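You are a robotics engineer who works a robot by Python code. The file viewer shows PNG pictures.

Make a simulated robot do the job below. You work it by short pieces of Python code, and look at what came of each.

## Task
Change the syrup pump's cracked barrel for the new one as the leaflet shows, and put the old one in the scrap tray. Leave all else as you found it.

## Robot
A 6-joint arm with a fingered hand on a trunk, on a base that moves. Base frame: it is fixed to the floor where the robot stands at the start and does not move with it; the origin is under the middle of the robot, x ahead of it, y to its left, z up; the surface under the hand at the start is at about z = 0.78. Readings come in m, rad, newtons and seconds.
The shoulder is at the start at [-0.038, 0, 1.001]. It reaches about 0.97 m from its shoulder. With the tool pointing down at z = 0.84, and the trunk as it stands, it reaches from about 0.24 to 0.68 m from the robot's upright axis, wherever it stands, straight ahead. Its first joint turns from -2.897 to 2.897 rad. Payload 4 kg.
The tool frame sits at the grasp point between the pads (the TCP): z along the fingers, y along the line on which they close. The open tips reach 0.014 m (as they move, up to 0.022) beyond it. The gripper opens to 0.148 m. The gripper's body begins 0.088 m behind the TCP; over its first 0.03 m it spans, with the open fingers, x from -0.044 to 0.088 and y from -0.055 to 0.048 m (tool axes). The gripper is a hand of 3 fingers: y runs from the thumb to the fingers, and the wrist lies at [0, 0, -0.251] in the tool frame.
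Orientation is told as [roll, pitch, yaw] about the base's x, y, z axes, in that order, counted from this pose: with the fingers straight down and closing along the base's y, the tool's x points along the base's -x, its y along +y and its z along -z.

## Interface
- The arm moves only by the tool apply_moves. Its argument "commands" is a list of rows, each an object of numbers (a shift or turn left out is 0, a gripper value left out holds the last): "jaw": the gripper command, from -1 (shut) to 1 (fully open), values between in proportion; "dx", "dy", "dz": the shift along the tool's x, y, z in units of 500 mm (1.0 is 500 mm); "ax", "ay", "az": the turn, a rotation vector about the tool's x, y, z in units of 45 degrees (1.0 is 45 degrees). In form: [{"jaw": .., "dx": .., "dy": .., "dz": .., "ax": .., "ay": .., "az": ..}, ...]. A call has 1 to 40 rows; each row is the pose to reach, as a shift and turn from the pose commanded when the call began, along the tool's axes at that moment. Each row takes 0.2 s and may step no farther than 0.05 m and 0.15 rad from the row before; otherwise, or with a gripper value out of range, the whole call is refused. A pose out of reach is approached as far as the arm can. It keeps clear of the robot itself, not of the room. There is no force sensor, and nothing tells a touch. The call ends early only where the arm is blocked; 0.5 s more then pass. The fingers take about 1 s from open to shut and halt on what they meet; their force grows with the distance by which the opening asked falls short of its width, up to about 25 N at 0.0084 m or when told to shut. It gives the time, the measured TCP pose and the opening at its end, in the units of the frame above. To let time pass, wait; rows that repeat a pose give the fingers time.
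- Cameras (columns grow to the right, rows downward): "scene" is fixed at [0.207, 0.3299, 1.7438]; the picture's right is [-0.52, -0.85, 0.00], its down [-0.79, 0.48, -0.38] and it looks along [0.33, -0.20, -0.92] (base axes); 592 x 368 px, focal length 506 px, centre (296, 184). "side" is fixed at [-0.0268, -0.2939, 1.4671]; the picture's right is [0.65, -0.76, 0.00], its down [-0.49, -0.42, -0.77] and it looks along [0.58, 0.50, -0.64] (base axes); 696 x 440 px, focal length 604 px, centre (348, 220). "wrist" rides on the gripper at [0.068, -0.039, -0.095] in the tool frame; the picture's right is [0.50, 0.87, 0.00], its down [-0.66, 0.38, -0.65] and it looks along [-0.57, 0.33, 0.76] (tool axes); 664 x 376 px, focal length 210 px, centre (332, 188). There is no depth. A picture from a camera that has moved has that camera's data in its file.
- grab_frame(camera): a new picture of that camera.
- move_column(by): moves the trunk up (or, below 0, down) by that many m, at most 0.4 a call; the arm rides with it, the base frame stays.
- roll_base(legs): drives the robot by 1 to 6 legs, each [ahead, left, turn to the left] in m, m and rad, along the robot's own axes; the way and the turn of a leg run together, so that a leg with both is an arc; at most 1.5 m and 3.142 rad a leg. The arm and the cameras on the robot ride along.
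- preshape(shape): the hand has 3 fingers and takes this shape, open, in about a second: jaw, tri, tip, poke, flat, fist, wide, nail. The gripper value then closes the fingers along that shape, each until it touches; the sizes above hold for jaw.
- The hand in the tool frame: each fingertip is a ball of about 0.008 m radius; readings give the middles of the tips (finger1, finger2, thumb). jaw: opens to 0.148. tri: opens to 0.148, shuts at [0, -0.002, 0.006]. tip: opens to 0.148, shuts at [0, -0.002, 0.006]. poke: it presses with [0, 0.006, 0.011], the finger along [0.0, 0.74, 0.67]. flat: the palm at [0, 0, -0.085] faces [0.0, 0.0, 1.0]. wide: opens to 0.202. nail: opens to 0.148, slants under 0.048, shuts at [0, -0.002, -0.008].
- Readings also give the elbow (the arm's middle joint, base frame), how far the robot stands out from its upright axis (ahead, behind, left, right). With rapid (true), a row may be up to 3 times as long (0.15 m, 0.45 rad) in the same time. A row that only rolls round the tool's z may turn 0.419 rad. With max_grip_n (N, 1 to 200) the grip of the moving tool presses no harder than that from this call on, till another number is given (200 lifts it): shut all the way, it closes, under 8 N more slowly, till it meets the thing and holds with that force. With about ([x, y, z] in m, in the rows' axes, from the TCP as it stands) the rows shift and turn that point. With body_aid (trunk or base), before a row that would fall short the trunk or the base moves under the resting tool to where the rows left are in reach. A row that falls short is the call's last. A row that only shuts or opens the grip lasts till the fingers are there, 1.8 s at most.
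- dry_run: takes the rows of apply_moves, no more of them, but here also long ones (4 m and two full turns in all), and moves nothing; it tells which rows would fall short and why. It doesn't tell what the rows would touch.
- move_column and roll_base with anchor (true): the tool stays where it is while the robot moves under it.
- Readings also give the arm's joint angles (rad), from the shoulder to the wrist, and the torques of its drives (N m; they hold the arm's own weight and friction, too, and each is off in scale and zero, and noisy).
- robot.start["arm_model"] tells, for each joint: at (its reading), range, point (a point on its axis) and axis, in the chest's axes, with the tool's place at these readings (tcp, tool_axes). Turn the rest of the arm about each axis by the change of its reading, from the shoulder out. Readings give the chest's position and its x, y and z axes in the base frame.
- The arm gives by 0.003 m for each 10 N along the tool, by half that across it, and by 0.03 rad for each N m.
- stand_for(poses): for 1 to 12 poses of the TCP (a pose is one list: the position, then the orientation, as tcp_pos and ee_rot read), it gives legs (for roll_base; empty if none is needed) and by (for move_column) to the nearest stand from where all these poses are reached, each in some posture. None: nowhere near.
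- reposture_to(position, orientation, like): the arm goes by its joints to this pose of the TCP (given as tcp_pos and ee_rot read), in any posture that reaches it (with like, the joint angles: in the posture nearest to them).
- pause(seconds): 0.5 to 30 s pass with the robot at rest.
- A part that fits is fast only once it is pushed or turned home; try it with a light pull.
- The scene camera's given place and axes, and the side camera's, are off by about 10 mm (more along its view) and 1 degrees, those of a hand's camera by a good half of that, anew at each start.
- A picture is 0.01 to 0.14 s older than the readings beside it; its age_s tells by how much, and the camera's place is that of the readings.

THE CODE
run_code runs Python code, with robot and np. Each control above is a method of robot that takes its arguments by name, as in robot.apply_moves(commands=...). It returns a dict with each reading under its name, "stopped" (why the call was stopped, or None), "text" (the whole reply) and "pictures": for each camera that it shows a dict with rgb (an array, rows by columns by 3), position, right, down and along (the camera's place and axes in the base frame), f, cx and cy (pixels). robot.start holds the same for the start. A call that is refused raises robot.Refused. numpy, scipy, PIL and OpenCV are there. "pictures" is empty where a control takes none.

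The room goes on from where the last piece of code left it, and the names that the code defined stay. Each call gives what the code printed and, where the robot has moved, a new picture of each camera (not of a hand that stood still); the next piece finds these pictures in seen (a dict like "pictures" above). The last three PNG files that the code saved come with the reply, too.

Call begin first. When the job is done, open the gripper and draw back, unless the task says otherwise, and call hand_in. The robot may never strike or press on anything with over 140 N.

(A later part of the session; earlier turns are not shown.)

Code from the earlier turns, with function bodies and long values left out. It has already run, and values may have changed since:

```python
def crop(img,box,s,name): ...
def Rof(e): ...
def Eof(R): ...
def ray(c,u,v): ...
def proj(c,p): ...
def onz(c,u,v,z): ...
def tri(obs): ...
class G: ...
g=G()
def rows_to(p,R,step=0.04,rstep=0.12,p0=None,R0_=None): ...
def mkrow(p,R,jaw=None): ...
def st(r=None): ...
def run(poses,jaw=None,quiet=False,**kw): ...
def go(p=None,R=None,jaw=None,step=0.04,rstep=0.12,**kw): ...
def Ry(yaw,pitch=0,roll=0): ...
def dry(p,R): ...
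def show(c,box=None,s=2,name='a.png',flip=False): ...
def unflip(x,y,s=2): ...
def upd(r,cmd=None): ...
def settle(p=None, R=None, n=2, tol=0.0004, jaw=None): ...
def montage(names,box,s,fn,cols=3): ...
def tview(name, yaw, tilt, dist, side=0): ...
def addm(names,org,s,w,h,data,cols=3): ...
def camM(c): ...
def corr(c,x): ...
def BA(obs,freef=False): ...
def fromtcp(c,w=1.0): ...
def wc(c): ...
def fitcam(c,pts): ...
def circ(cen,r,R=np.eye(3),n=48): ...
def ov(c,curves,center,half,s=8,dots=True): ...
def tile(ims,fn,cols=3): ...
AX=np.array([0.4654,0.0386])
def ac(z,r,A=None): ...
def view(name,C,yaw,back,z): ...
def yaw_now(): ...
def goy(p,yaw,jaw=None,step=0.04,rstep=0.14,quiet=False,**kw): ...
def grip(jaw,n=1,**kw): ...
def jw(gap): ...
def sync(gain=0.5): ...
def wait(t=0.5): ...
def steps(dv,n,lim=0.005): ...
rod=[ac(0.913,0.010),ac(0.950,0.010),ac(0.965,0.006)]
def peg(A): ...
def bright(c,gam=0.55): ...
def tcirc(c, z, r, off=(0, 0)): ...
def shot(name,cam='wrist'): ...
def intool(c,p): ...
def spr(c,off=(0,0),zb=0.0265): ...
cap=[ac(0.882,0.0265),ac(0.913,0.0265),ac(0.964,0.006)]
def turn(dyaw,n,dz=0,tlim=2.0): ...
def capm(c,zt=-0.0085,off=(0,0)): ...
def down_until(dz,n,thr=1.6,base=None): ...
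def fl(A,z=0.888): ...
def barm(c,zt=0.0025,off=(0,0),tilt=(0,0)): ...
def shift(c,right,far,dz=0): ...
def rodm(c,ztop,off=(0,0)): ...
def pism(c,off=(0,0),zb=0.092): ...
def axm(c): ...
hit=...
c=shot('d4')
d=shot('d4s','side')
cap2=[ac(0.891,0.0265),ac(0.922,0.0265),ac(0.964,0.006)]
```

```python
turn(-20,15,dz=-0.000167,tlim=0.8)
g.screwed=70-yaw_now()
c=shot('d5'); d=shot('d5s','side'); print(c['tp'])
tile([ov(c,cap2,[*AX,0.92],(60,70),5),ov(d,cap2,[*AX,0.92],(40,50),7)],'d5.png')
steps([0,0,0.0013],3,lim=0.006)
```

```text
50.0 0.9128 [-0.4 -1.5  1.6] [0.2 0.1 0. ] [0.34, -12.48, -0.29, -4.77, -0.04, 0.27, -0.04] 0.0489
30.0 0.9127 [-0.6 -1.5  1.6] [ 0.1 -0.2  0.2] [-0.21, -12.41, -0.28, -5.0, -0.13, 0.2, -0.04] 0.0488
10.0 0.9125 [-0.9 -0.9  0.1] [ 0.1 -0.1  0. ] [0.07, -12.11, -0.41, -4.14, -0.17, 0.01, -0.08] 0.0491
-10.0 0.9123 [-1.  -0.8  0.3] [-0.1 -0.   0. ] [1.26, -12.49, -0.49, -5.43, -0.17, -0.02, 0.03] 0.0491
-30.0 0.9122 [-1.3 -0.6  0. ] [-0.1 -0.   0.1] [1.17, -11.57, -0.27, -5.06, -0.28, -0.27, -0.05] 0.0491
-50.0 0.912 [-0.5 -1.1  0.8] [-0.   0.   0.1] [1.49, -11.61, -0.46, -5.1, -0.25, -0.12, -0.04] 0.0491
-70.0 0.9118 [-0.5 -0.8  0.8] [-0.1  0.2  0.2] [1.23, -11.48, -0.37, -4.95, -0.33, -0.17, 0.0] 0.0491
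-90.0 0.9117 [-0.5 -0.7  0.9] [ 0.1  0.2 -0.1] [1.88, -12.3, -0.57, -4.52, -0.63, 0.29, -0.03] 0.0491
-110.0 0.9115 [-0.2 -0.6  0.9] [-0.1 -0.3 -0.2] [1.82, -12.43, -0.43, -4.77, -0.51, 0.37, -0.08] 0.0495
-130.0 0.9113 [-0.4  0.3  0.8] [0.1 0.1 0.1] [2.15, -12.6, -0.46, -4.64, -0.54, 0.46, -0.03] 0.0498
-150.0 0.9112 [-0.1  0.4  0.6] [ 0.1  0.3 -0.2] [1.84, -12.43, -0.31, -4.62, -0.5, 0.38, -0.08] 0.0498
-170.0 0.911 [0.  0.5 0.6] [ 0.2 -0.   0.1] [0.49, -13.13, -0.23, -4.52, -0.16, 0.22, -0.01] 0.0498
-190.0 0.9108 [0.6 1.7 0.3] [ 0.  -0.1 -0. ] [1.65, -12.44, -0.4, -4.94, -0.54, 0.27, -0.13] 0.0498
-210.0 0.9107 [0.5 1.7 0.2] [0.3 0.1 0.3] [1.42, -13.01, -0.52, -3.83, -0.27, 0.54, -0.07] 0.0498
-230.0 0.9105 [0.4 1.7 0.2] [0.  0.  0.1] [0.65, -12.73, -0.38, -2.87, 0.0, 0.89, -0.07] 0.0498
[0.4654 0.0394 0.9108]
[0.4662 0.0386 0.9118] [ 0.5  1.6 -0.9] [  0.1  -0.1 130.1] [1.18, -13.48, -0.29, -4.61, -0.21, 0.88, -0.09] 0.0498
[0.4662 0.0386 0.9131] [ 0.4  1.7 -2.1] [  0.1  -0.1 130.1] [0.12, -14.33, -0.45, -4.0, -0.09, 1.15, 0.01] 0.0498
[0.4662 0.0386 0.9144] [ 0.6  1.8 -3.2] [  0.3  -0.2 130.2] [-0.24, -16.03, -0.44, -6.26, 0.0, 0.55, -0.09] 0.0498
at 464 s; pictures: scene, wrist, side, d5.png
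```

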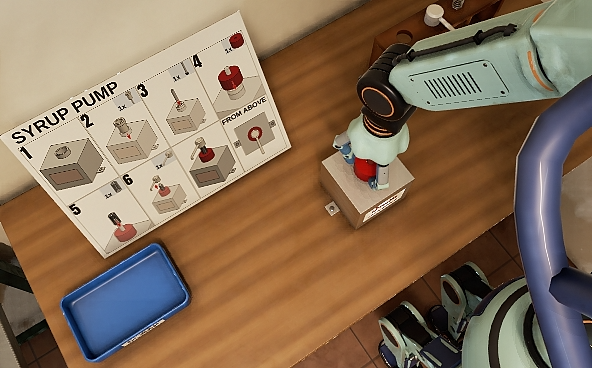

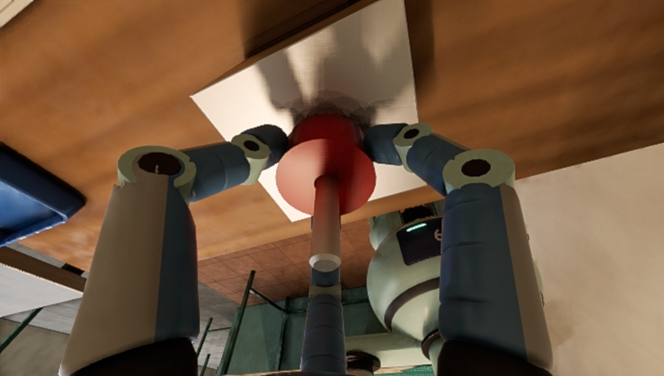

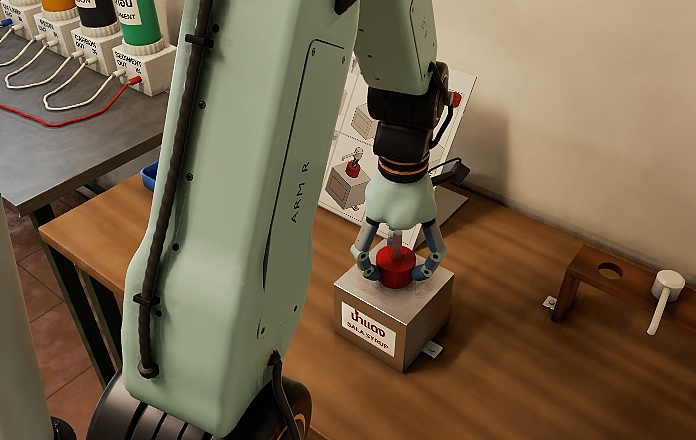

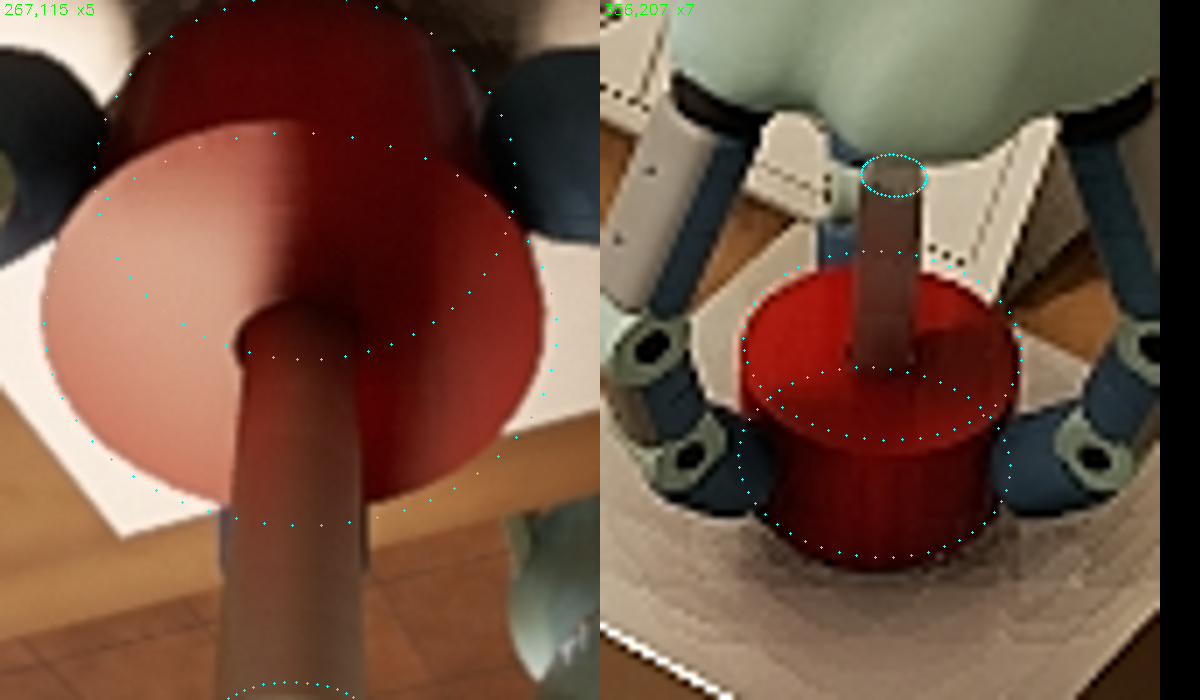

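```python
go(g.p+[-0.0004,0,-0.003])
def regrip():
    grip(jw(0.075),2); goy(None,70,rstep=0.4,quiet=True); grip(jw(0.062)); grip(-1,2,max_grip_n=25); wait()
for k in range(2):
    regrip()
    turn(-30,10,dz=-0.00025,tlim=0.5)
    g.screwed+=70-yaw_now(); print('screwed',g.screwed)
    if yaw_now()>-225: break
c=shot('d6'); d=shot('d6s','side'); print(c['tp'])
tile([ov(c,cap,[*AX,0.92],(60,70),5),ov(d,cap,[*AX,0.92],(40,50),7)],'d6.png')
```

```text
t 464.7 tcp [0.4667 0.0404 0.9111] rot [  0.2  -0.2 130.2] gap 0.0495 q [-0.284, 0.183, 0.0, 2.166, -0.077, 0.635, 2.786] stop None
jaw 0.014 gap 0.0752 tips [[0.0387, 0.0222, 0.0048], [-0.0387, 0.0213, 0.005], [0.0001, -0.0457, 0.0065]] None
jaw -0.162 gap 0.0596 tips [[0.0333, 0.0191, 0.0058], [-0.0329, 0.019, 0.0058], [0.0002, -0.0391, 0.0062]] None
jaw -1 gap 0.0483 tips [[0.0278, 0.0163, 0.0058], [-0.0287, 0.0157, 0.0058], [-0.0006, -0.0311, 0.0045]] None
   meas [0.466  0.0384 0.9102] [ 0.17 -0.11 69.84] meas-model mm [ 0.2 -0.2 -1.2] tq [-0.32, -15.05, -0.54, -6.03, 0.02, 0.26, -0.09]
40.0 0.9111 [ 0.  -0.3 -1.3] [ 0.1  0.1 -0. ] [0.7, -14.59, -0.59, -4.46, -0.21, 0.58, 0.02] 0.0484
10.0 0.9109 [-0.5  0.5 -0.4] [ 0.   0.2 -0.2] [-0.67, -14.15, -0.43, -4.86, 0.37, 0.56, 0.01] 0.0486
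-20.0 0.9106 [-0.5  0.4 -0.2] [-0.1  0.1 -0.1] [0.5, -15.05, -0.15, -4.92, -0.3, 0.96, -0.02] 0.0485
-50.0 0.9104 [-0.4  0.8 -0.3] [-0.1  0.  -0.1] [0.92, -15.05, -0.42, -4.8, -0.16, 0.77, 0.01] 0.0485
-80.0 0.9101 [-0.7  0.3 -0.4] [ 0.   0.  -0.2] [0.84, -13.98, -0.21, -3.14, -0.42, 1.15, -0.02] 0.0485
-110.0 0.9099 [-0.4  0.4 -0.3] [-0.3 -0.1  0. ] [0.34, -14.87, -0.24, -5.25, -0.26, 0.93, -0.02] 0.0486
-140.0 0.9096 [-0.3  0.2 -0.7] [ 0.1 -0.2  0. ] [1.78, -14.44, -0.38, -3.29, -0.32, 1.08, -0.06] 0.0486
-170.0 0.9094 [-0.2  0.  -0.6] [ 0.2 -0.1  0.1] [0.71, -14.64, -0.35, -5.34, -0.18, 0.75, -0.03] 0.0486
-200.0 0.9091 [-0.5 -1.  -1.1] [ 0.   0.  -0.1] [1.07, -14.88, -0.46, -3.61, -0.13, 1.21, -0.04] 0.0487
-230.0 0.9089 [-0.7 -1.  -1. ] [ 0. -0.  0.] [1.01, -16.97, -0.42, -6.26, -0.16, 0.5, -0.06] 0.0488
screwed 599.9999999999998
jaw 0.014 gap 0.0751 tips [[0.0387, 0.0232, 0.0065], [-0.039, 0.0232, 0.0068], [0.0002, -0.045, 0.0067]] None
jaw -0.162 gap 0.062 tips [[0.0332, 0.0189, 0.0059], [-0.0332, 0.02, 0.0063], [-0.0007, -0.0383, 0.0057]] None
jaw -1 gap 0.049 tips [[0.0258, 0.0144, 0.0047], [-0.0276, 0.0175, 0.0049], [0.0001, -0.031, 0.0045]] None
   meas [0.4656 0.0363 0.9091] [ 0.29 -0.11 69.79] meas-model mm [-0.2 -2.3  0.2] tq [-0.59, -14.89, -0.38, -5.61, 0.07, 0.3, -0.13]
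40.0 0.9086 [-1.8 -1.1 -0.3] [-0.1  0.3  0. ] [-0.18, -13.94, -0.38, -6.02, -0.1, 0.21, -0.05] 0.0493
10.0 0.9084 [-0.7  0.2 -0.5] [ 0.   0.1 -0.2] [1.08, -15.48, -0.35, -7.41, -0.3, -0.28, -0.07] 0.0492
-20.0 0.9081 [-0.8  0.3  0.6] [0.2 0.2 0.1] [1.83, -16.58, -0.31, -7.18, -0.62, 0.04, -0.01] 0.0492
-50.0 0.9079 [-0.4  0.7  0.6] [-0.   0.1  0.2] [1.97, -16.86, -0.2, -6.39, -0.55, 0.36, -0.03] 0.0491
-80.0 0.9076 [ 0.5  1.2 -0.5] [ 0.   0.2 -0.1] [2.06, -15.55, -0.49, -5.73, -0.9, 0.88, 0.04] 0.0491
-110.0 0.9074 [1.  1.9 0.5] [-0.1  0.1  0.1] [1.39, -16.56, -0.42, -5.2, -0.52, 1.29, -0.04] 0.0492
-140.0 0.9071 [ 2.4 -0.5 -0.2] [ 0.1 -0.2 -0. ] [0.9, -16.14, -0.41, -4.52, -0.02, 1.29, -0.08] 0.0488
-170.0 0.9069 [ 1.  -1.1 -0.4] [-0.   0.2  0.1] [0.7, -15.58, -0.51, -3.69, -0.06, 1.24, -0.03] 0.0492
-200.0 0.9066 [ 2.2 -1.4 -0.2] [0.1 0.2 0. ] [-0.78, -16.94, -0.32, -5.34, 0.13, 0.79, 0.04] 0.0493
-230.0 0.9064 [-0.1 -2.3  0.3] [0.  0.  0.1] [-1.61, -14.62, -0.25, -4.34, 0.36, 1.22, -0.03] 0.049
screwed 899.9999999999998
[0.4652 0.0362 0.9067]
at 504 s; pictures: scene, wrist, side, d6.png
```

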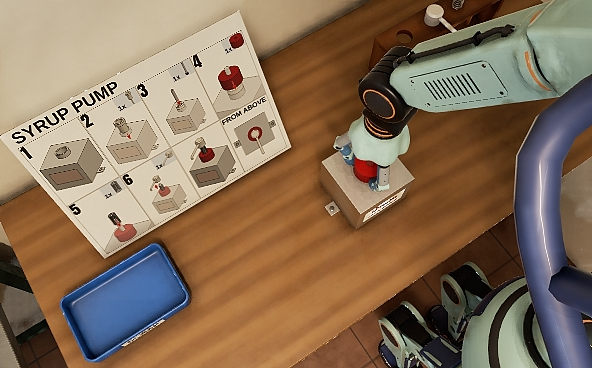

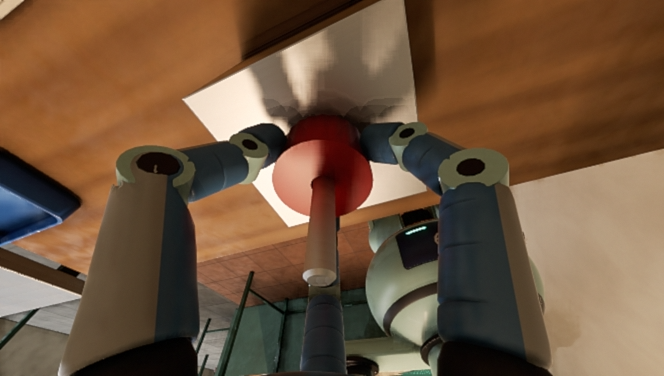

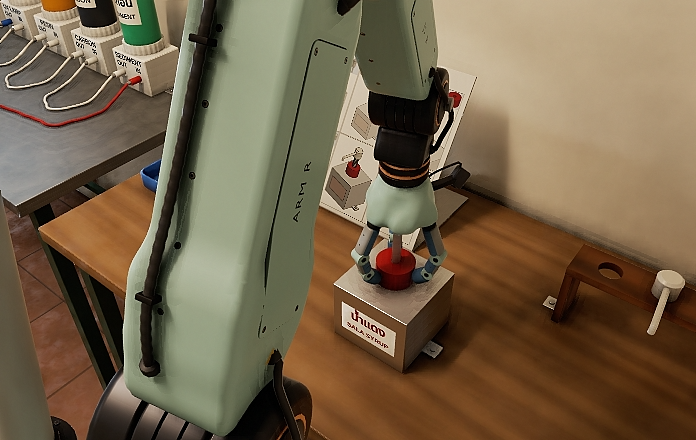

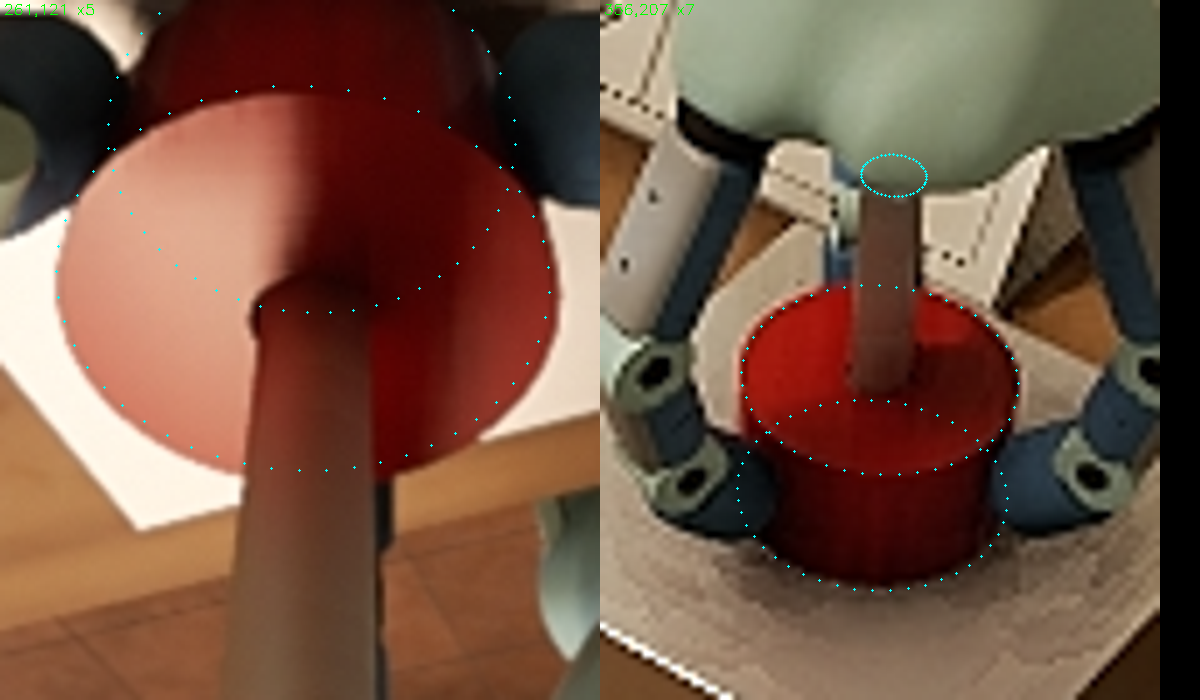

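```python
go(g.p+[-0.0002,0.0002,0]); regrip()
turn(-20,6,dz=-0.00017,tlim=0.3)
if abs(g.last['joint torques'][6])<0.3: turn(-5,28,dz=-0.00004,tlim=0.35)
print('screwed',g.screwed+70-yaw_now())
```

```text
t 504.6 tcp [0.4657 0.0362 0.9067] rot [ -0.1  -0.2 130. ] gap 0.049 q [-0.279, 0.192, 0.0, 2.175, -0.077, 0.614, 2.784] stop None
jaw 0.014 gap 0.075 tips [[0.0403, 0.0228, 0.0056], [-0.0391, 0.023, 0.0061], [-0.0005, -0.046, 0.0058]] None
jaw -0.162 gap 0.0601 tips [[0.033, 0.0192, 0.0062], [-0.0334, 0.0192, 0.0061], [0.0001, -0.0387, 0.0052]] None
jaw -1 gap 0.049 tips [[0.027, 0.0149, 0.0056], [-0.0279, 0.0154, 0.0049], [0.0, -0.0315, 0.005]] None
   meas [0.4655 0.0386 0.9067] [ 0.4   0.06 69.96] meas-model mm [-0.1 -0.2  0.3] tq [-1.32, -16.19, -0.43, -6.05, 0.26, 0.48, -0.06]
50.0 0.9062 [-0.3 -0.2  0.2] [-0.2  0.1  0.1] [0.54, -15.33, -0.55, -6.14, -0.09, 0.43, -0.01] 0.049
30.0 0.9061 [-0.4 -0.1  0.3] [ 0.1  0.2 -0.2] [0.87, -16.69, -0.38, -5.87, -0.17, 0.61, -0.02] 0.0487
10.0 0.9059 [-0.7 -0.6 -0.5] [ 0.3  0.2 -0.3] [1.01, -15.46, -0.32, -4.92, -0.24, 0.66, -0.04] 0.0489
-10.0 0.9057 [-0.6 -0.3 -0.3] [ 0.2  0.3 -0.1] [0.45, -16.19, -0.39, -6.22, -0.32, 0.74, 0.0] 0.0489
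-30.0 0.9055 [-0.6 -0.1 -0.4] [ 0.1 -0.1 -0.1] [1.17, -15.52, -0.44, -4.69, -0.2, 0.78, -0.02] 0.0489
-50.0 0.9054 [-0.6 -0.2  0. ] [ 0.2 -0.1 -0.2] [1.34, -15.49, -0.23, -4.74, -0.22, 0.75, -0.07] 0.0489
-55.0 0.9053 [-0.5 -0.1  0.1] [ 0.  -0.   0.3] [0.87, -15.58, -0.36, -4.9, -0.34, 0.84, -0.05] 0.0489
-60.0 0.9053 [-0.5 -0.1  0.1] [ 0.1 -0.   0.1] [0.96, -15.84, -0.68, -4.69, -0.17, 0.72, -0.1] 0.0489
-65.0 0.9053 [-0.4 -0.1  0.2] [ 0.  -0.1 -0. ] [0.9, -16.43, -0.57, -5.32, -0.3, 0.87, -0.04] 0.0489
-70.0 0.9052 [-0.4  0.   0.1] [ 0.2 -0.2  0. ] [1.18, -15.74, -0.44, -4.71, -0.1, 0.72, -0.09] 0.0489
-75.0 0.9052 [-0.3  0.   0.1] [-0.  -0.1  0.1] [0.98, -15.52, -0.15, -4.99, -0.31, 0.85, 0.0] 0.0489
-80.0 0.9051 [-0.2  0.   0.1] [ 0.2 -0.2  0.1] [0.77, -15.55, -0.27, -4.67, -0.12, 0.73, -0.04] 0.0489
-85.0 0.9051 [-0.2  0.   0.1] [-0.1 -0.1 -0. ] [0.69, -15.04, -0.62, -5.08, -0.29, 0.92, -0.01] 0.0489
-90.0 0.9051 [0.4 0.6 0. ] [ 0.  -0.2  0.2] [0.44, -15.95, -0.34, -5.63, 0.03, 0.28, -0.09] 0.0489
-95.0 0.905 [0.4 0.5 0.1] [-0.  -0.2  0.3] [1.31, -15.76, -0.3, -5.19, -0.16, 0.63, -0.08] 0.0489
-100.0 0.905 [0.5 0.5 0.1] [-0.3  0.1  0. ] [0.56, -15.17, -0.5, -5.3, -0.29, 0.72, -0.07] 0.0489
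-105.0 0.9049 [0.3 0.3 0.2] [ 0.2  0.1 -0.1] [0.19, -15.02, -0.42, -3.41, -0.25, 1.62, 0.02] 0.0487
-110.0 0.9049 [0.4 0.2 0.3] [-0.4 -0.2  0.2] [0.54, -15.54, -0.2, -4.1, -0.16, 1.68, 0.05] 0.0487
-115.0 0.9049 [ 1.4 -0.3 -0.3] [-0.1 -0.2  0. ] [1.62, -16.22, -0.36, -4.8, -0.38, 1.25, 0.02] 0.0487
-120.0 0.9048 [ 1.4 -0.2 -0.4] [ 0.3 -0.   0.1] [0.99, -14.88, -0.55, -3.71, -0.11, 1.67, 0.12] 0.0487
-125.0 0.9048 [ 1.3 -0.3 -0.4] [-0.   0.1  0.4] [1.18, -14.87, -0.41, -3.76, -0.02, 1.6, 0.19] 0.0487
-130.0 0.9047 [ 1.  -0.5 -0.3] [ 0.1 -0.2  0.6] [0.74, -14.93, -0.36, -3.84, 0.19, 1.42, 0.24] 0.0487
-135.0 0.9047 [ 1.  -0.4 -0.2] [-0.3 -0.1  0.8] [0.0, -15.92, -0.29, -5.18, 0.35, 1.04, 0.39] 0.0487
halt
screwed 1104.9999999999995
at 528 s; pictures: scene, wrist, side
```

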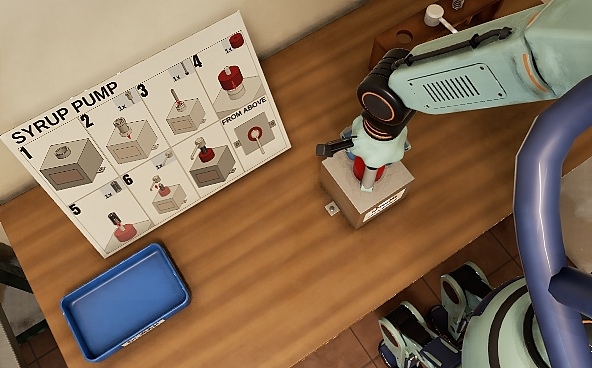

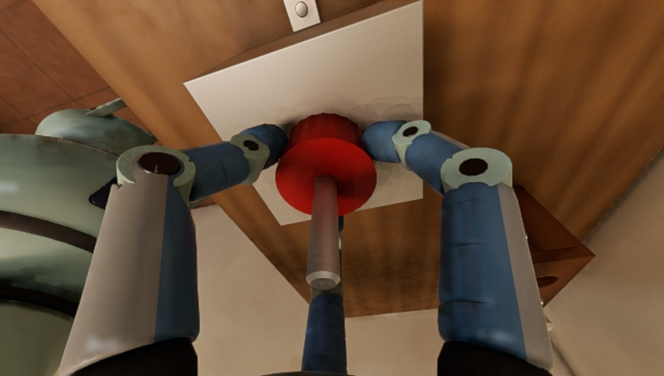

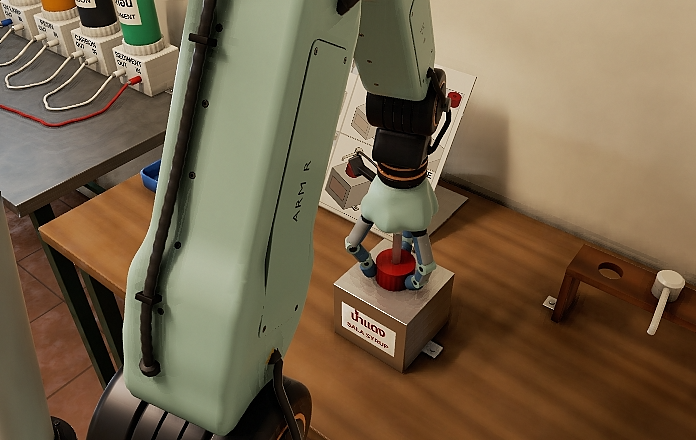

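```python
grip(jw(0.056),2); grip(jw(0.075),2); wait()
c0=shot('d7'); d0=shot('d7s','side')
go(g.p+[0,0,0.09],step=0.02); go(g.p+[0,0,0.03]); grip(jw(0.045))
SP=np.array([0.6708,-0.3205])
goy([*SP,1.02],-147.4); go([*SP,0.96]); wait(); sync(0.5)
c=shot('e0'); print(c['tp'])
tile([ov(c0,cap,[*AX,0.92],(55,70),5),ov(d0,cap,[*AX,0.92],(35,50),7),ov(bright(c,0.8),[ac(0.8885,0.010,SP),ac(0.9255,0.010,SP)],[*SP,0.91],(25,35),10)],'e0.png')
```

```text
jaw -0.243 gap 0.0549 tips [[0.0324, 0.0164, 0.0056], [-0.0292, 0.0176, 0.0058], [0.0003, -0.0354, 0.0047]] None
jaw 0.014 gap 0.0743 tips [[0.0383, 0.023, 0.0069], [-0.0379, 0.0228, 0.0052], [-0.0004, -0.0446, 0.0051]] None
   meas [0.4653 0.037  0.9047] [   0.29   -0.29 -135.1 ] meas-model mm [-0.3 -1.8  0. ] tq [-0.13, -14.27, -0.18, -5.47, 0.07, 0.07, -0.04]
t 532.5 tcp [0.4642 0.038  0.994 ] rot [   0.3   -0.2 -135.1] gap 0.0743 q [-0.298, 0.026, 0.0, 2.091, -0.072, 0.867, 1.129] stop None
t 533.3 tcp [0.4652 0.0375 1.0255] rot [  -0.1   -0.2 -135. ] gap 0.0744 q [-0.297, -0.014, 0.0, 2.04, -0.059, 0.96, 1.115] stop None
jaw -0.392 gap 0.0433 tips [[0.0255, 0.0148, 0.0051], [-0.026, 0.0142, 0.0062], [-0.0003, -0.0294, 0.0057]] None
t 537.1 tcp [ 0.6673 -0.3217  1.0169] rot [  -0.1    0.1 -147.5] gap 0.0444 q [0.44, 0.634, 0.0, 1.033, 0.075, 1.325, 0.553] stop None
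t 538.0 tcp [ 0.6677 -0.3218  0.9586] rot [   0.1    0.1 -147.5] gap 0.0444 q [0.431, 0.679, 0.0, 1.126, 0.075, 1.187, 0.552] stop None
   meas [ 0.6681 -0.3215  0.9586] [   0.11    0.06 -147.48] meas-model mm [-2.7 -1.  -1.4] tq [1.86, -24.76, -0.48, -7.9, 0.04, 0.14, -0.09]
[ 0.6685 -0.322   0.9582]
at 538 s; pictures: scene, wrist, side, e0.png
```

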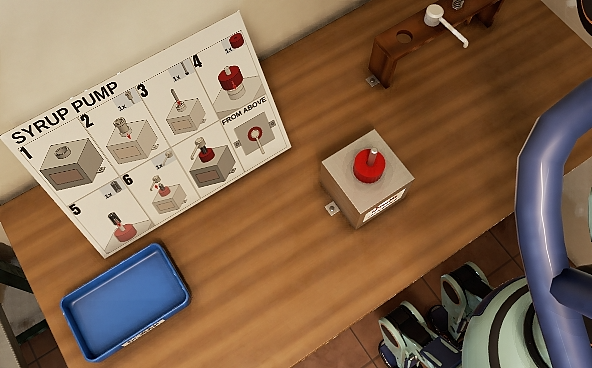

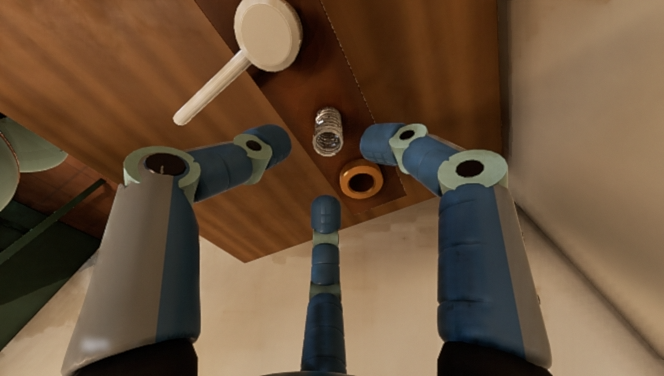

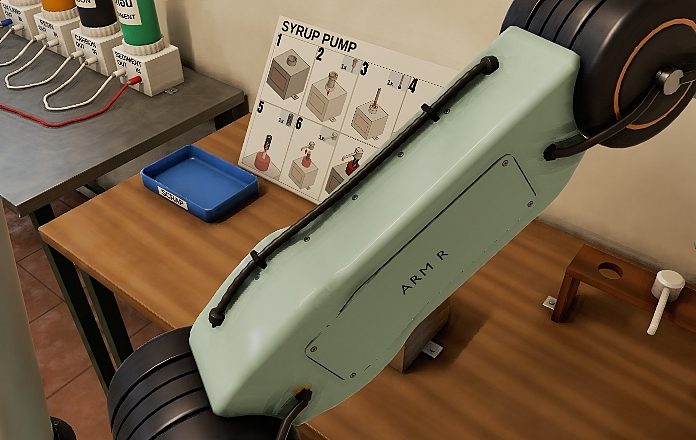

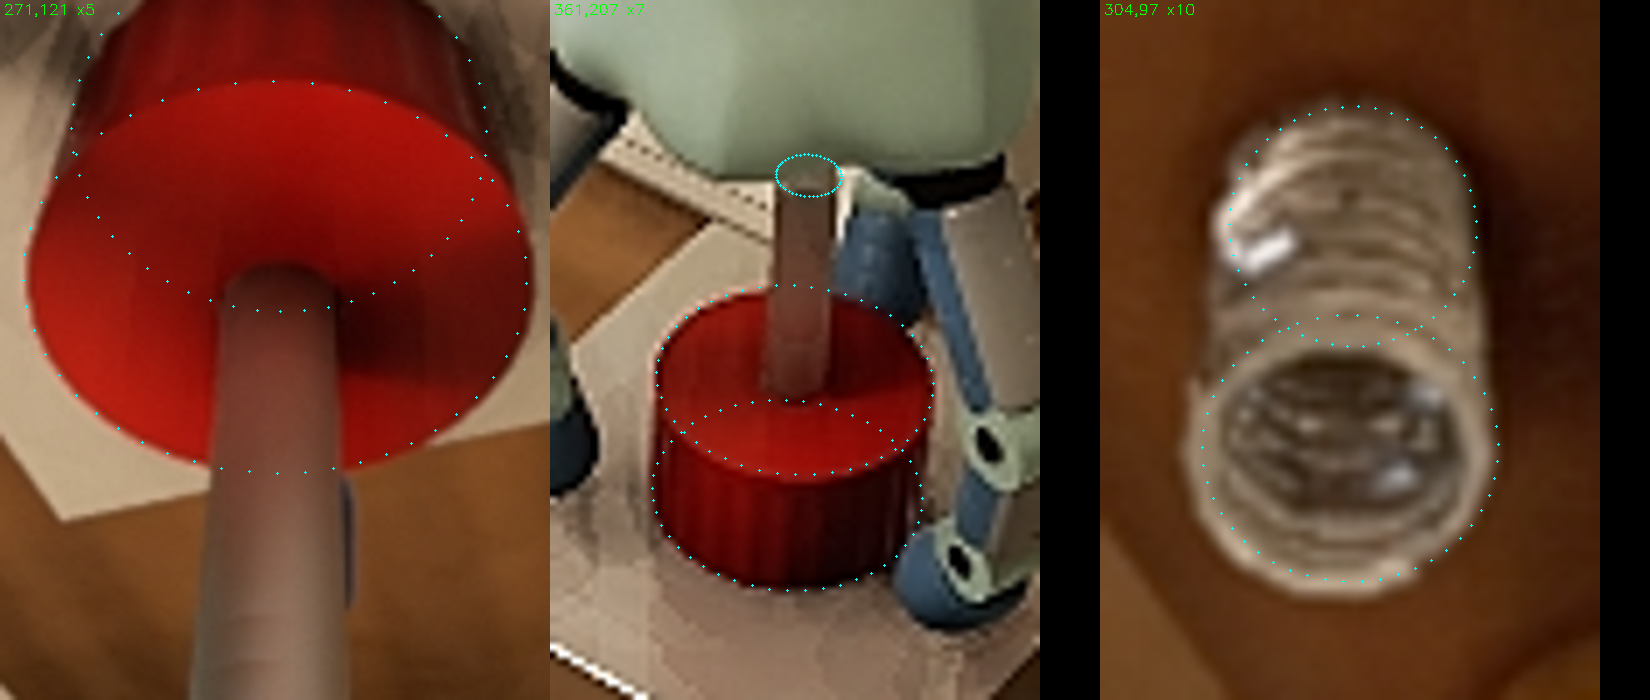

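```python
go([0.6708,-0.3200,0.917],step=0.01); wait()
c0=shot('e1'); print(c0['tp'])
i0=ov(bright(c0,0.8),spr(c0,zb=c0['tp'][2]-0.8885),[*SP,0.91],(40,50),7)
tile([i0],'e1.png')
```

```text
t 539.8 tcp [ 0.6705 -0.3196  0.9178] rot [   0.1    0.1 -147.5] gap 0.0444 q [0.422, 0.721, 0.0, 1.162, 0.077, 1.107, 0.553] stop None
   meas [ 0.6704 -0.3196  0.918 ] [   0.11    0.06 -147.48] meas-model mm [-0.4  0.4  1. ] tq [1.99, -24.93, -0.5, -7.5, 0.05, 0.07, -0.12]
[ 0.6701 -0.3199  0.9185]
at 540 s; pictures: scene, wrist, side, e1.png
```

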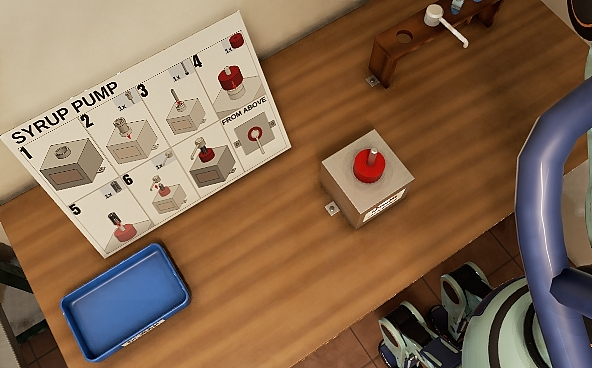

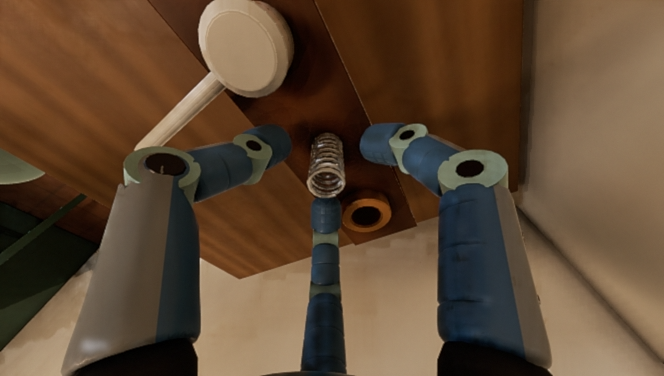

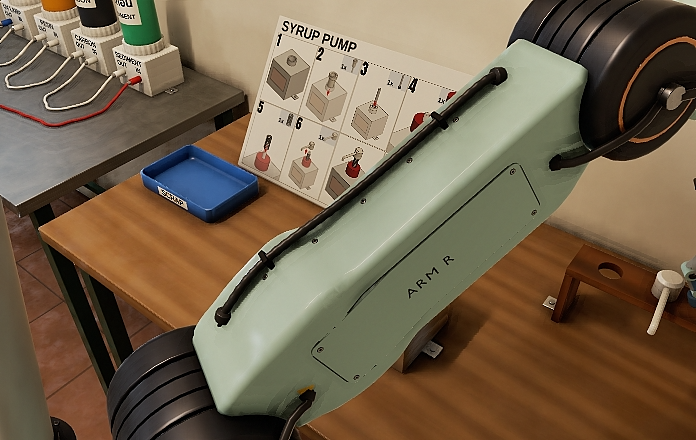

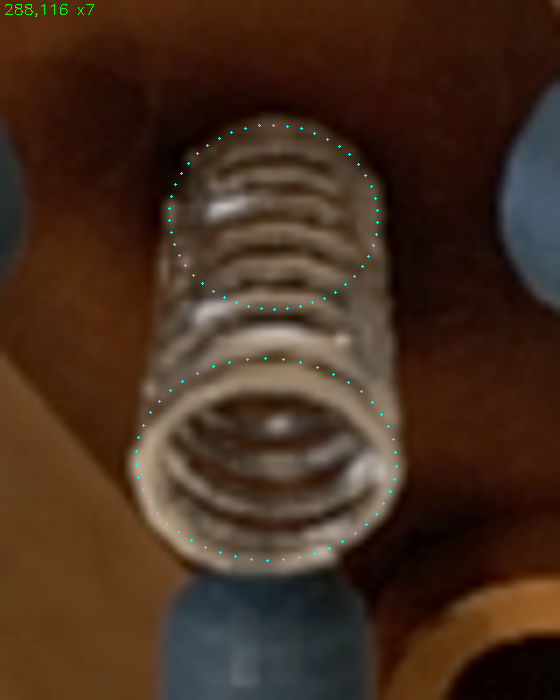

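```python
go(g.p+[0,0,-0.002],quiet=True)
grip(jw(0.032),2); grip(-1,2,max_grip_n=10); wait()
go(g.p+[0,0,0.025],step=0.005); c0=shot('e2')
go([g.p[0],g.p[1],1.03],step=0.03); go([*AX,1.03],step=0.025); wait(); sync(0.5)
go([*AX,1.02]); wait()
c=shot('e3'); d=shot('e3s','side'); e=shot('e3c','scene'); print(c['tp'])
m=spr(c,zb=0.027)+[tcirc(c,c['tp'][2]-0.964,0.006)]
tile([ov(c,m,c['tp']+[0,0,-0.02],(30,55),8),ov(d,m,c['tp']+[0,0,-0.035],(25,42),10)],'e3.png')
```

```text
jaw -0.568 gap 0.0315 tips [[0.0204, 0.0124, 0.0062], [-0.0204, 0.0122, 0.0047], [0.0005, -0.0236, 0.0058]] None
jaw -1 gap 0.0161 tips [[0.0134, 0.0065, 0.006], [-0.015, 0.0096, 0.0055], [0.0, -0.0155, 0.0058]] None
   meas [ 0.6712 -0.3199  0.9167] [   0.11    0.06 -147.48] meas-model mm [0.4 0.1 1.7] tq [1.76, -24.45, -0.39, -7.65, 0.0, 0.06, -0.09]
t 545.4 tcp [ 0.6715 -0.3201  0.9428] rot [   0.1    0.1 -147.5] gap 0.0162 q [0.424, 0.698, 0.0, 1.134, 0.075, 1.155, 0.557] stop None
t 546.5 tcp [ 0.6726 -0.32    1.0313] rot [   0.1    0.1 -147.5] gap 0.0162 q [0.435, 0.637, 0.0, 0.99, 0.072, 1.361, 0.562] stop None
t 550.3 tcp [0.4655 0.0355 1.0316] rot [   0.1   -0.1 -147.3] gap 0.0177 q [-0.295, -0.026, 0.0, 2.033, -0.059, 0.977, 1.33] stop None
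   meas [0.4654 0.0356 1.0316] [  -0.11   -0.11 -147.48] meas-model mm [ 0.  -3.   1.6] tq [0.05, -11.13, -0.39, -7.58, 0.11, 0.08, -0.11]
t 551.3 tcp [0.4659 0.0389 1.0202] rot [  -0.1   -0.2 -147.4] gap 0.0177 q [-0.298, -0.007, 0.0, 2.047, -0.059, 0.946, 1.335] stop None
   meas [0.4656 0.0388 1.0204] [  -0.11   -0.11 -147.36] meas-model mm [0.2 0.2 0.4] tq [0.04, -12.19, -0.2, -7.22, 0.05, 0.03, -0.08]
[0.4652 0.0386 1.02  ]
at 552 s; pictures: scene, wrist, side, e3.png
```

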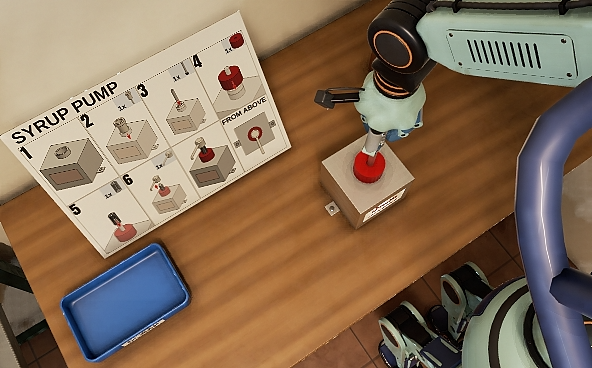

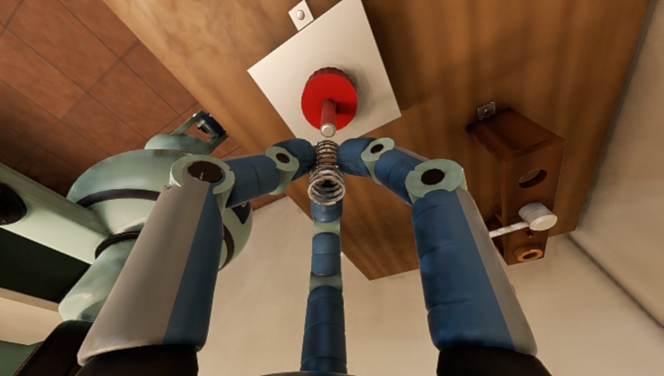

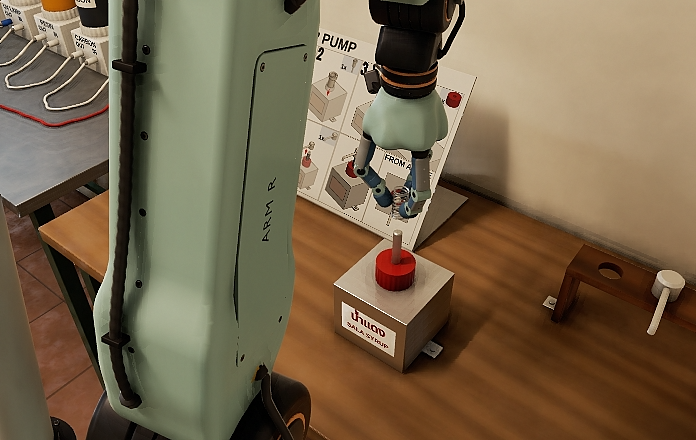

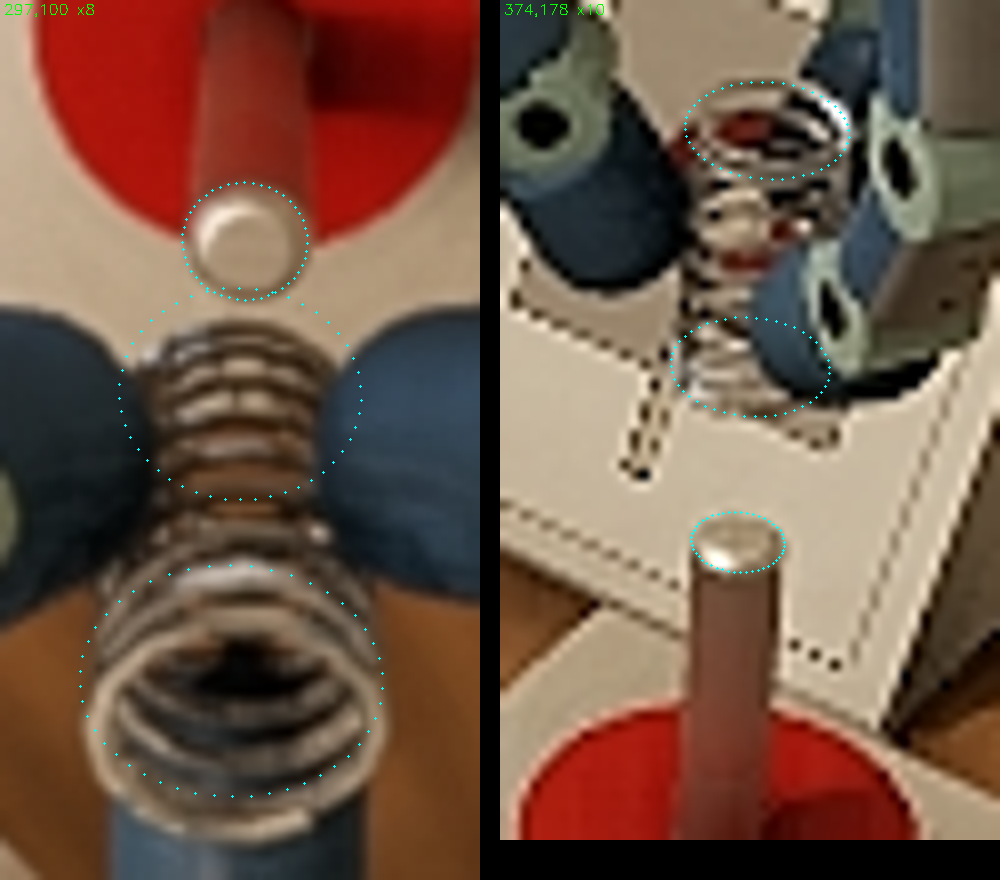

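```python
shift(c,0.4,-2.2,-0.02)
c=shot('e4'); d=shot('e4s','side'); print(c['tp'])
i1=ov(d,[],[*AX,0.975],(22,36),10)
hit=down_until(0.002,11,thr=1.5,base=-12.7)
c=shot('e5'); d=shot('e5s','side')
tile([i1,ov(c,[],c['tp']+[0,0,-0.015],(30,50),7),ov(d,[],[*AX,0.96],(22,36),10)],'e5.png')
```

```text
meas [0.4673 0.0397 0.999 ] [  -0.11   -0.11 -147.36] meas-model mm [ 0.5 -0.7 -1. ] tq [-0.05, -12.92, -0.28, -6.69, 0.01, 0.04, -0.07]
[0.4672 0.0395 0.9986]
[0.4668 0.0404 0.998 ] [0.1 0.5 0.7] [  -0.1   -0.1 -147.4] [0.1, -12.13, -0.47, -6.97, 0.07, 0.05, -0.08] 0.0177
[0.4668 0.0404 0.996 ] [ 0.2 -0.4  0.1] [  -0.1   -0.1 -147.4] [-0.13, -12.24, -0.35, -6.62, 0.01, -0.01, -0.05] 0.0177
[0.4668 0.0404 0.994 ] [-0.5 -0.8 -1.2] [  -0.1   -0.1 -147.5] [-0.15, -12.17, -0.45, -6.58, -0.02, -0.02, -0.1] 0.0177
[0.4668 0.0404 0.992 ] [-0.7  1.5  0.4] [  -0.1   -0.1 -147.4] [0.1, -12.81, -0.5, -6.59, 0.04, 0.05, -0.08] 0.0177
[0.4668 0.0404 0.99  ] [1.4 0.6 0.3] [  -0.1   -0.1 -147.4] [-0.37, -12.66, -0.35, -6.76, -0.01, -0.05, -0.06] 0.0161
[0.4668 0.0404 0.988 ] [ 0.1  0.3 -1.2] [  -0.1   -0.1 -147.4] [0.13, -12.14, -0.3, -6.91, 0.09, -0.03, -0.14] 0.0167
[0.4668 0.0404 0.986 ] [-1.4  1.3  1. ] [  -0.1   -0.1 -147.5] [-0.13, -13.07, -0.48, -6.72, 0.01, -0.03, -0.06] 0.0167
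[0.4668 0.0404 0.984 ] [0.1 1.4 2.2] [  -0.1   -0.1 -147.4] [-0.16, -12.84, -0.52, -6.57, -0.02, 0.01, -0.06] 0.0167
[0.4668 0.0404 0.982 ] [ 0.5 -0.1  0.5] [  -0.1   -0.1 -147.4] [-0.01, -12.77, -0.51, -6.59, 0.03, 0.03, -0.06] 0.0167
[0.4668 0.0404 0.98  ] [0.  0.7 0.7] [  -0.1   -0.1 -147.4] [-0.12, -13.13, -0.49, -6.69, 0.05, 0.0, -0.04] 0.0167
[0.4668 0.0404 0.978 ] [0.8 1.  1.9] [  -0.1   -0.1 -147.4] [-0.27, -13.22, -0.59, -6.71, -0.02, -0.01, -0.11] 0.0175
at 559 s; pictures: scene, wrist, side, e5.png
```

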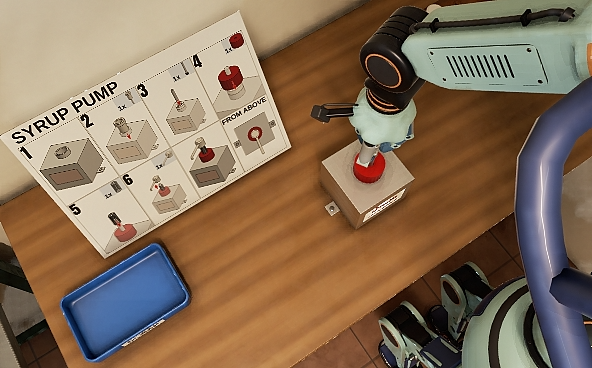

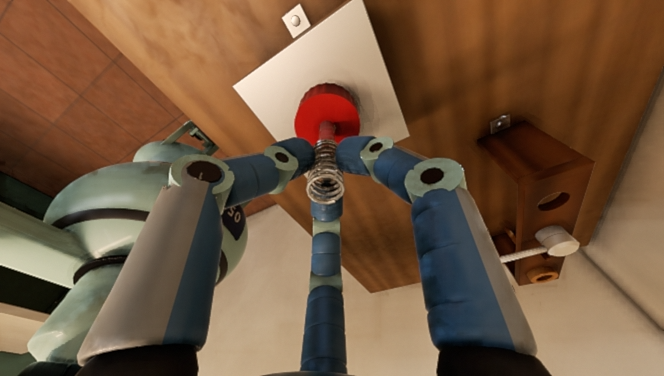

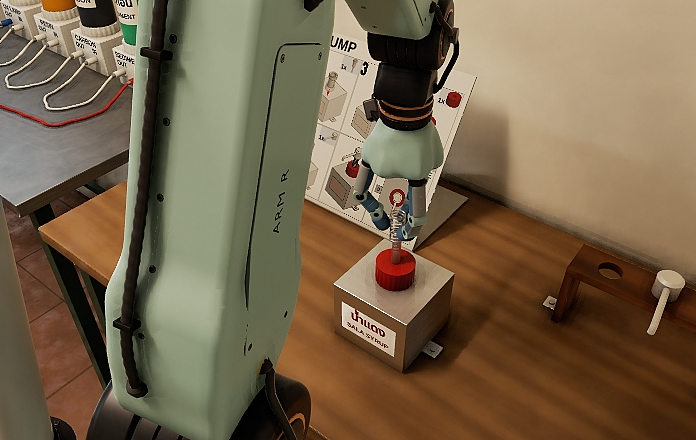

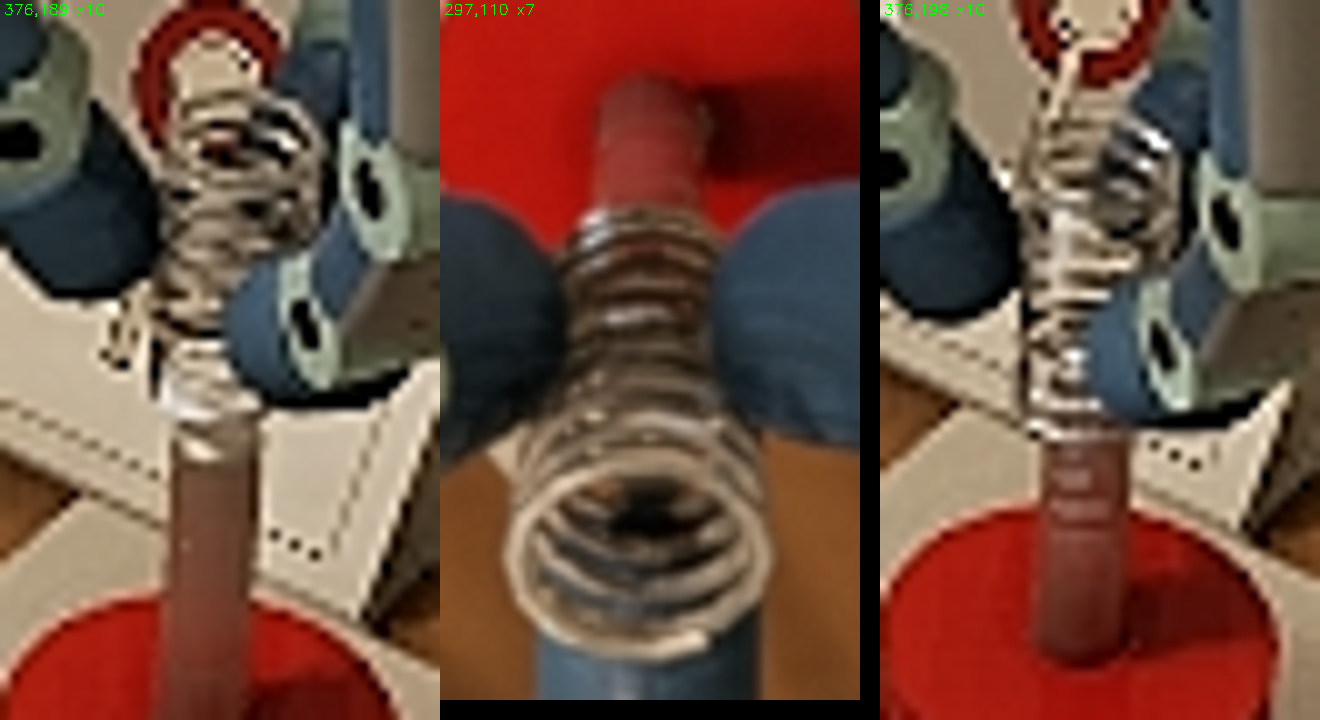

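```python
go(g.p+[-0.0004,-0.0007,0],quiet=True)
hit=down_until(0.004,8,thr=1.6,base=-13.2)
if not hit: hit=down_until(0.001,10,thr=1.2,base=-13.7)
c=shot('e6'); d=shot('e6s','side')
tile([ov(c,rod,[*AX,0.94],(35,55),7),ov(d,rod,[*AX,0.94],(25,38),10)],'e6.png')
```

```text
[0.4664 0.0397 0.974 ] [0.  1.6 1.7] [  -0.1   -0.1 -147.4] [0.07, -13.05, -0.23, -6.25, 0.01, 0.03, -0.05] 0.0175
[0.4664 0.0397 0.97  ] [-0.2  0.4  1.8] [  -0.1   -0.1 -147.4] [-0.11, -13.09, 0.06, -6.28, 0.0, 0.03, -0.06] 0.0175
[0.4664 0.0397 0.966 ] [-0.6  1.6  0.9] [  -0.1   -0.1 -147.5] [-0.06, -13.21, -0.4, -6.54, 0.07, -0.02, -0.08] 0.0175
[0.4664 0.0397 0.962 ] [-1.1  1.1 -0.1] [  -0.1   -0.1 -147.4] [0.0, -12.92, -0.32, -6.78, 0.1, 0.01, -0.09] 0.0175
[0.4664 0.0397 0.958 ] [-1.1  0.2  1. ] [  -0.1   -0.2 -147.4] [-0.15, -13.65, -0.49, -6.43, 0.01, 0.03, -0.05] 0.0175
[0.4664 0.0397 0.954 ] [0.4 1.2 2.1] [  -0.1   -0.1 -147.5] [-0.05, -12.8, -0.27, -6.14, 0.05, -0.05, -0.06] 0.0175
[0.4664 0.0397 0.95  ] [-1.  -0.4  0.3] [  -0.1   -0.1 -147.5] [-0.33, -12.82, -0.33, -6.53, 0.06, 0.1, -0.08] 0.0175
[0.4664 0.0397 0.946 ] [-0.7  1.9  0.8] [  -0.1   -0.1 -147.5] [-0.34, -13.09, -0.62, -6.07, -0.01, -0.02, -0.1] 0.0172
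[0.4664 0.0397 0.945 ] [-1.3  1.9  0.8] [  -0.1   -0.1 -147.4] [0.13, -13.17, -0.67, -6.24, 0.0, 0.01, -0.04] 0.0172
[0.4664 0.0397 0.944 ] [-1.3  1.9  1.9] [  -0.1   -0.1 -147.4] [-0.18, -13.88, -0.16, -6.12, 0.05, 0.04, -0.09] 0.0172
[0.4664 0.0397 0.943 ] [ 0.4  0.1 -0.3] [  -0.1   -0.1 -147.5] [-0.43, -13.3, -0.44, -5.9, -0.05, -0.03, 0.0] 0.0172
[0.4664 0.0397 0.942 ] [0.2 0.1 0.7] [  -0.1   -0.1 -147.4] [-0.05, -12.9, -0.38, -6.31, 0.0, -0.03, -0.06] 0.0172
[0.4664 0.0397 0.941 ] [ 0.4  1.8 -0.4] [  -0.1   -0.1 -147.5] [0.3, -14.25, -0.19, -5.76, 0.05, 0.06, -0.14] 0.0172
[0.4664 0.0397 0.94  ] [0.1 1.  1.9] [  -0.1   -0.1 -147.4] [-0.05, -13.68, -0.51, -6.07, 0.0, 0.0, -0.07] 0.0175
[0.4664 0.0397 0.939 ] [1.8 0.8 1.6] [  -0.1   -0.1 -147.4] [0.01, -13.28, -0.35, -6.26, 0.04, 0.09, -0.07] 0.0175
[0.4664 0.0397 0.938 ] [0.8 1.  1.9] [  -0.1   -0.1 -147.5] [-0.51, -13.79, -0.3, -5.7, 0.01, 0.11, -0.06] 0.0175
[0.4664 0.0397 0.937 ] [0.8 0.9 2.6] [  -0.1   -0.1 -147.5] [0.01, -12.74, -0.39, -5.41, 0.05, 0.15, -0.04] 0.0176
[0.4664 0.0397 0.936 ] [-0.6  0.7  2.8] [  -0.1   -0.1 -147.5] [-0.01, -11.89, -0.37, -5.15, -0.03, 0.06, -0.09] 0.0176
contact
at 568 s; pictures: scene, wrist, side, e6.png
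```

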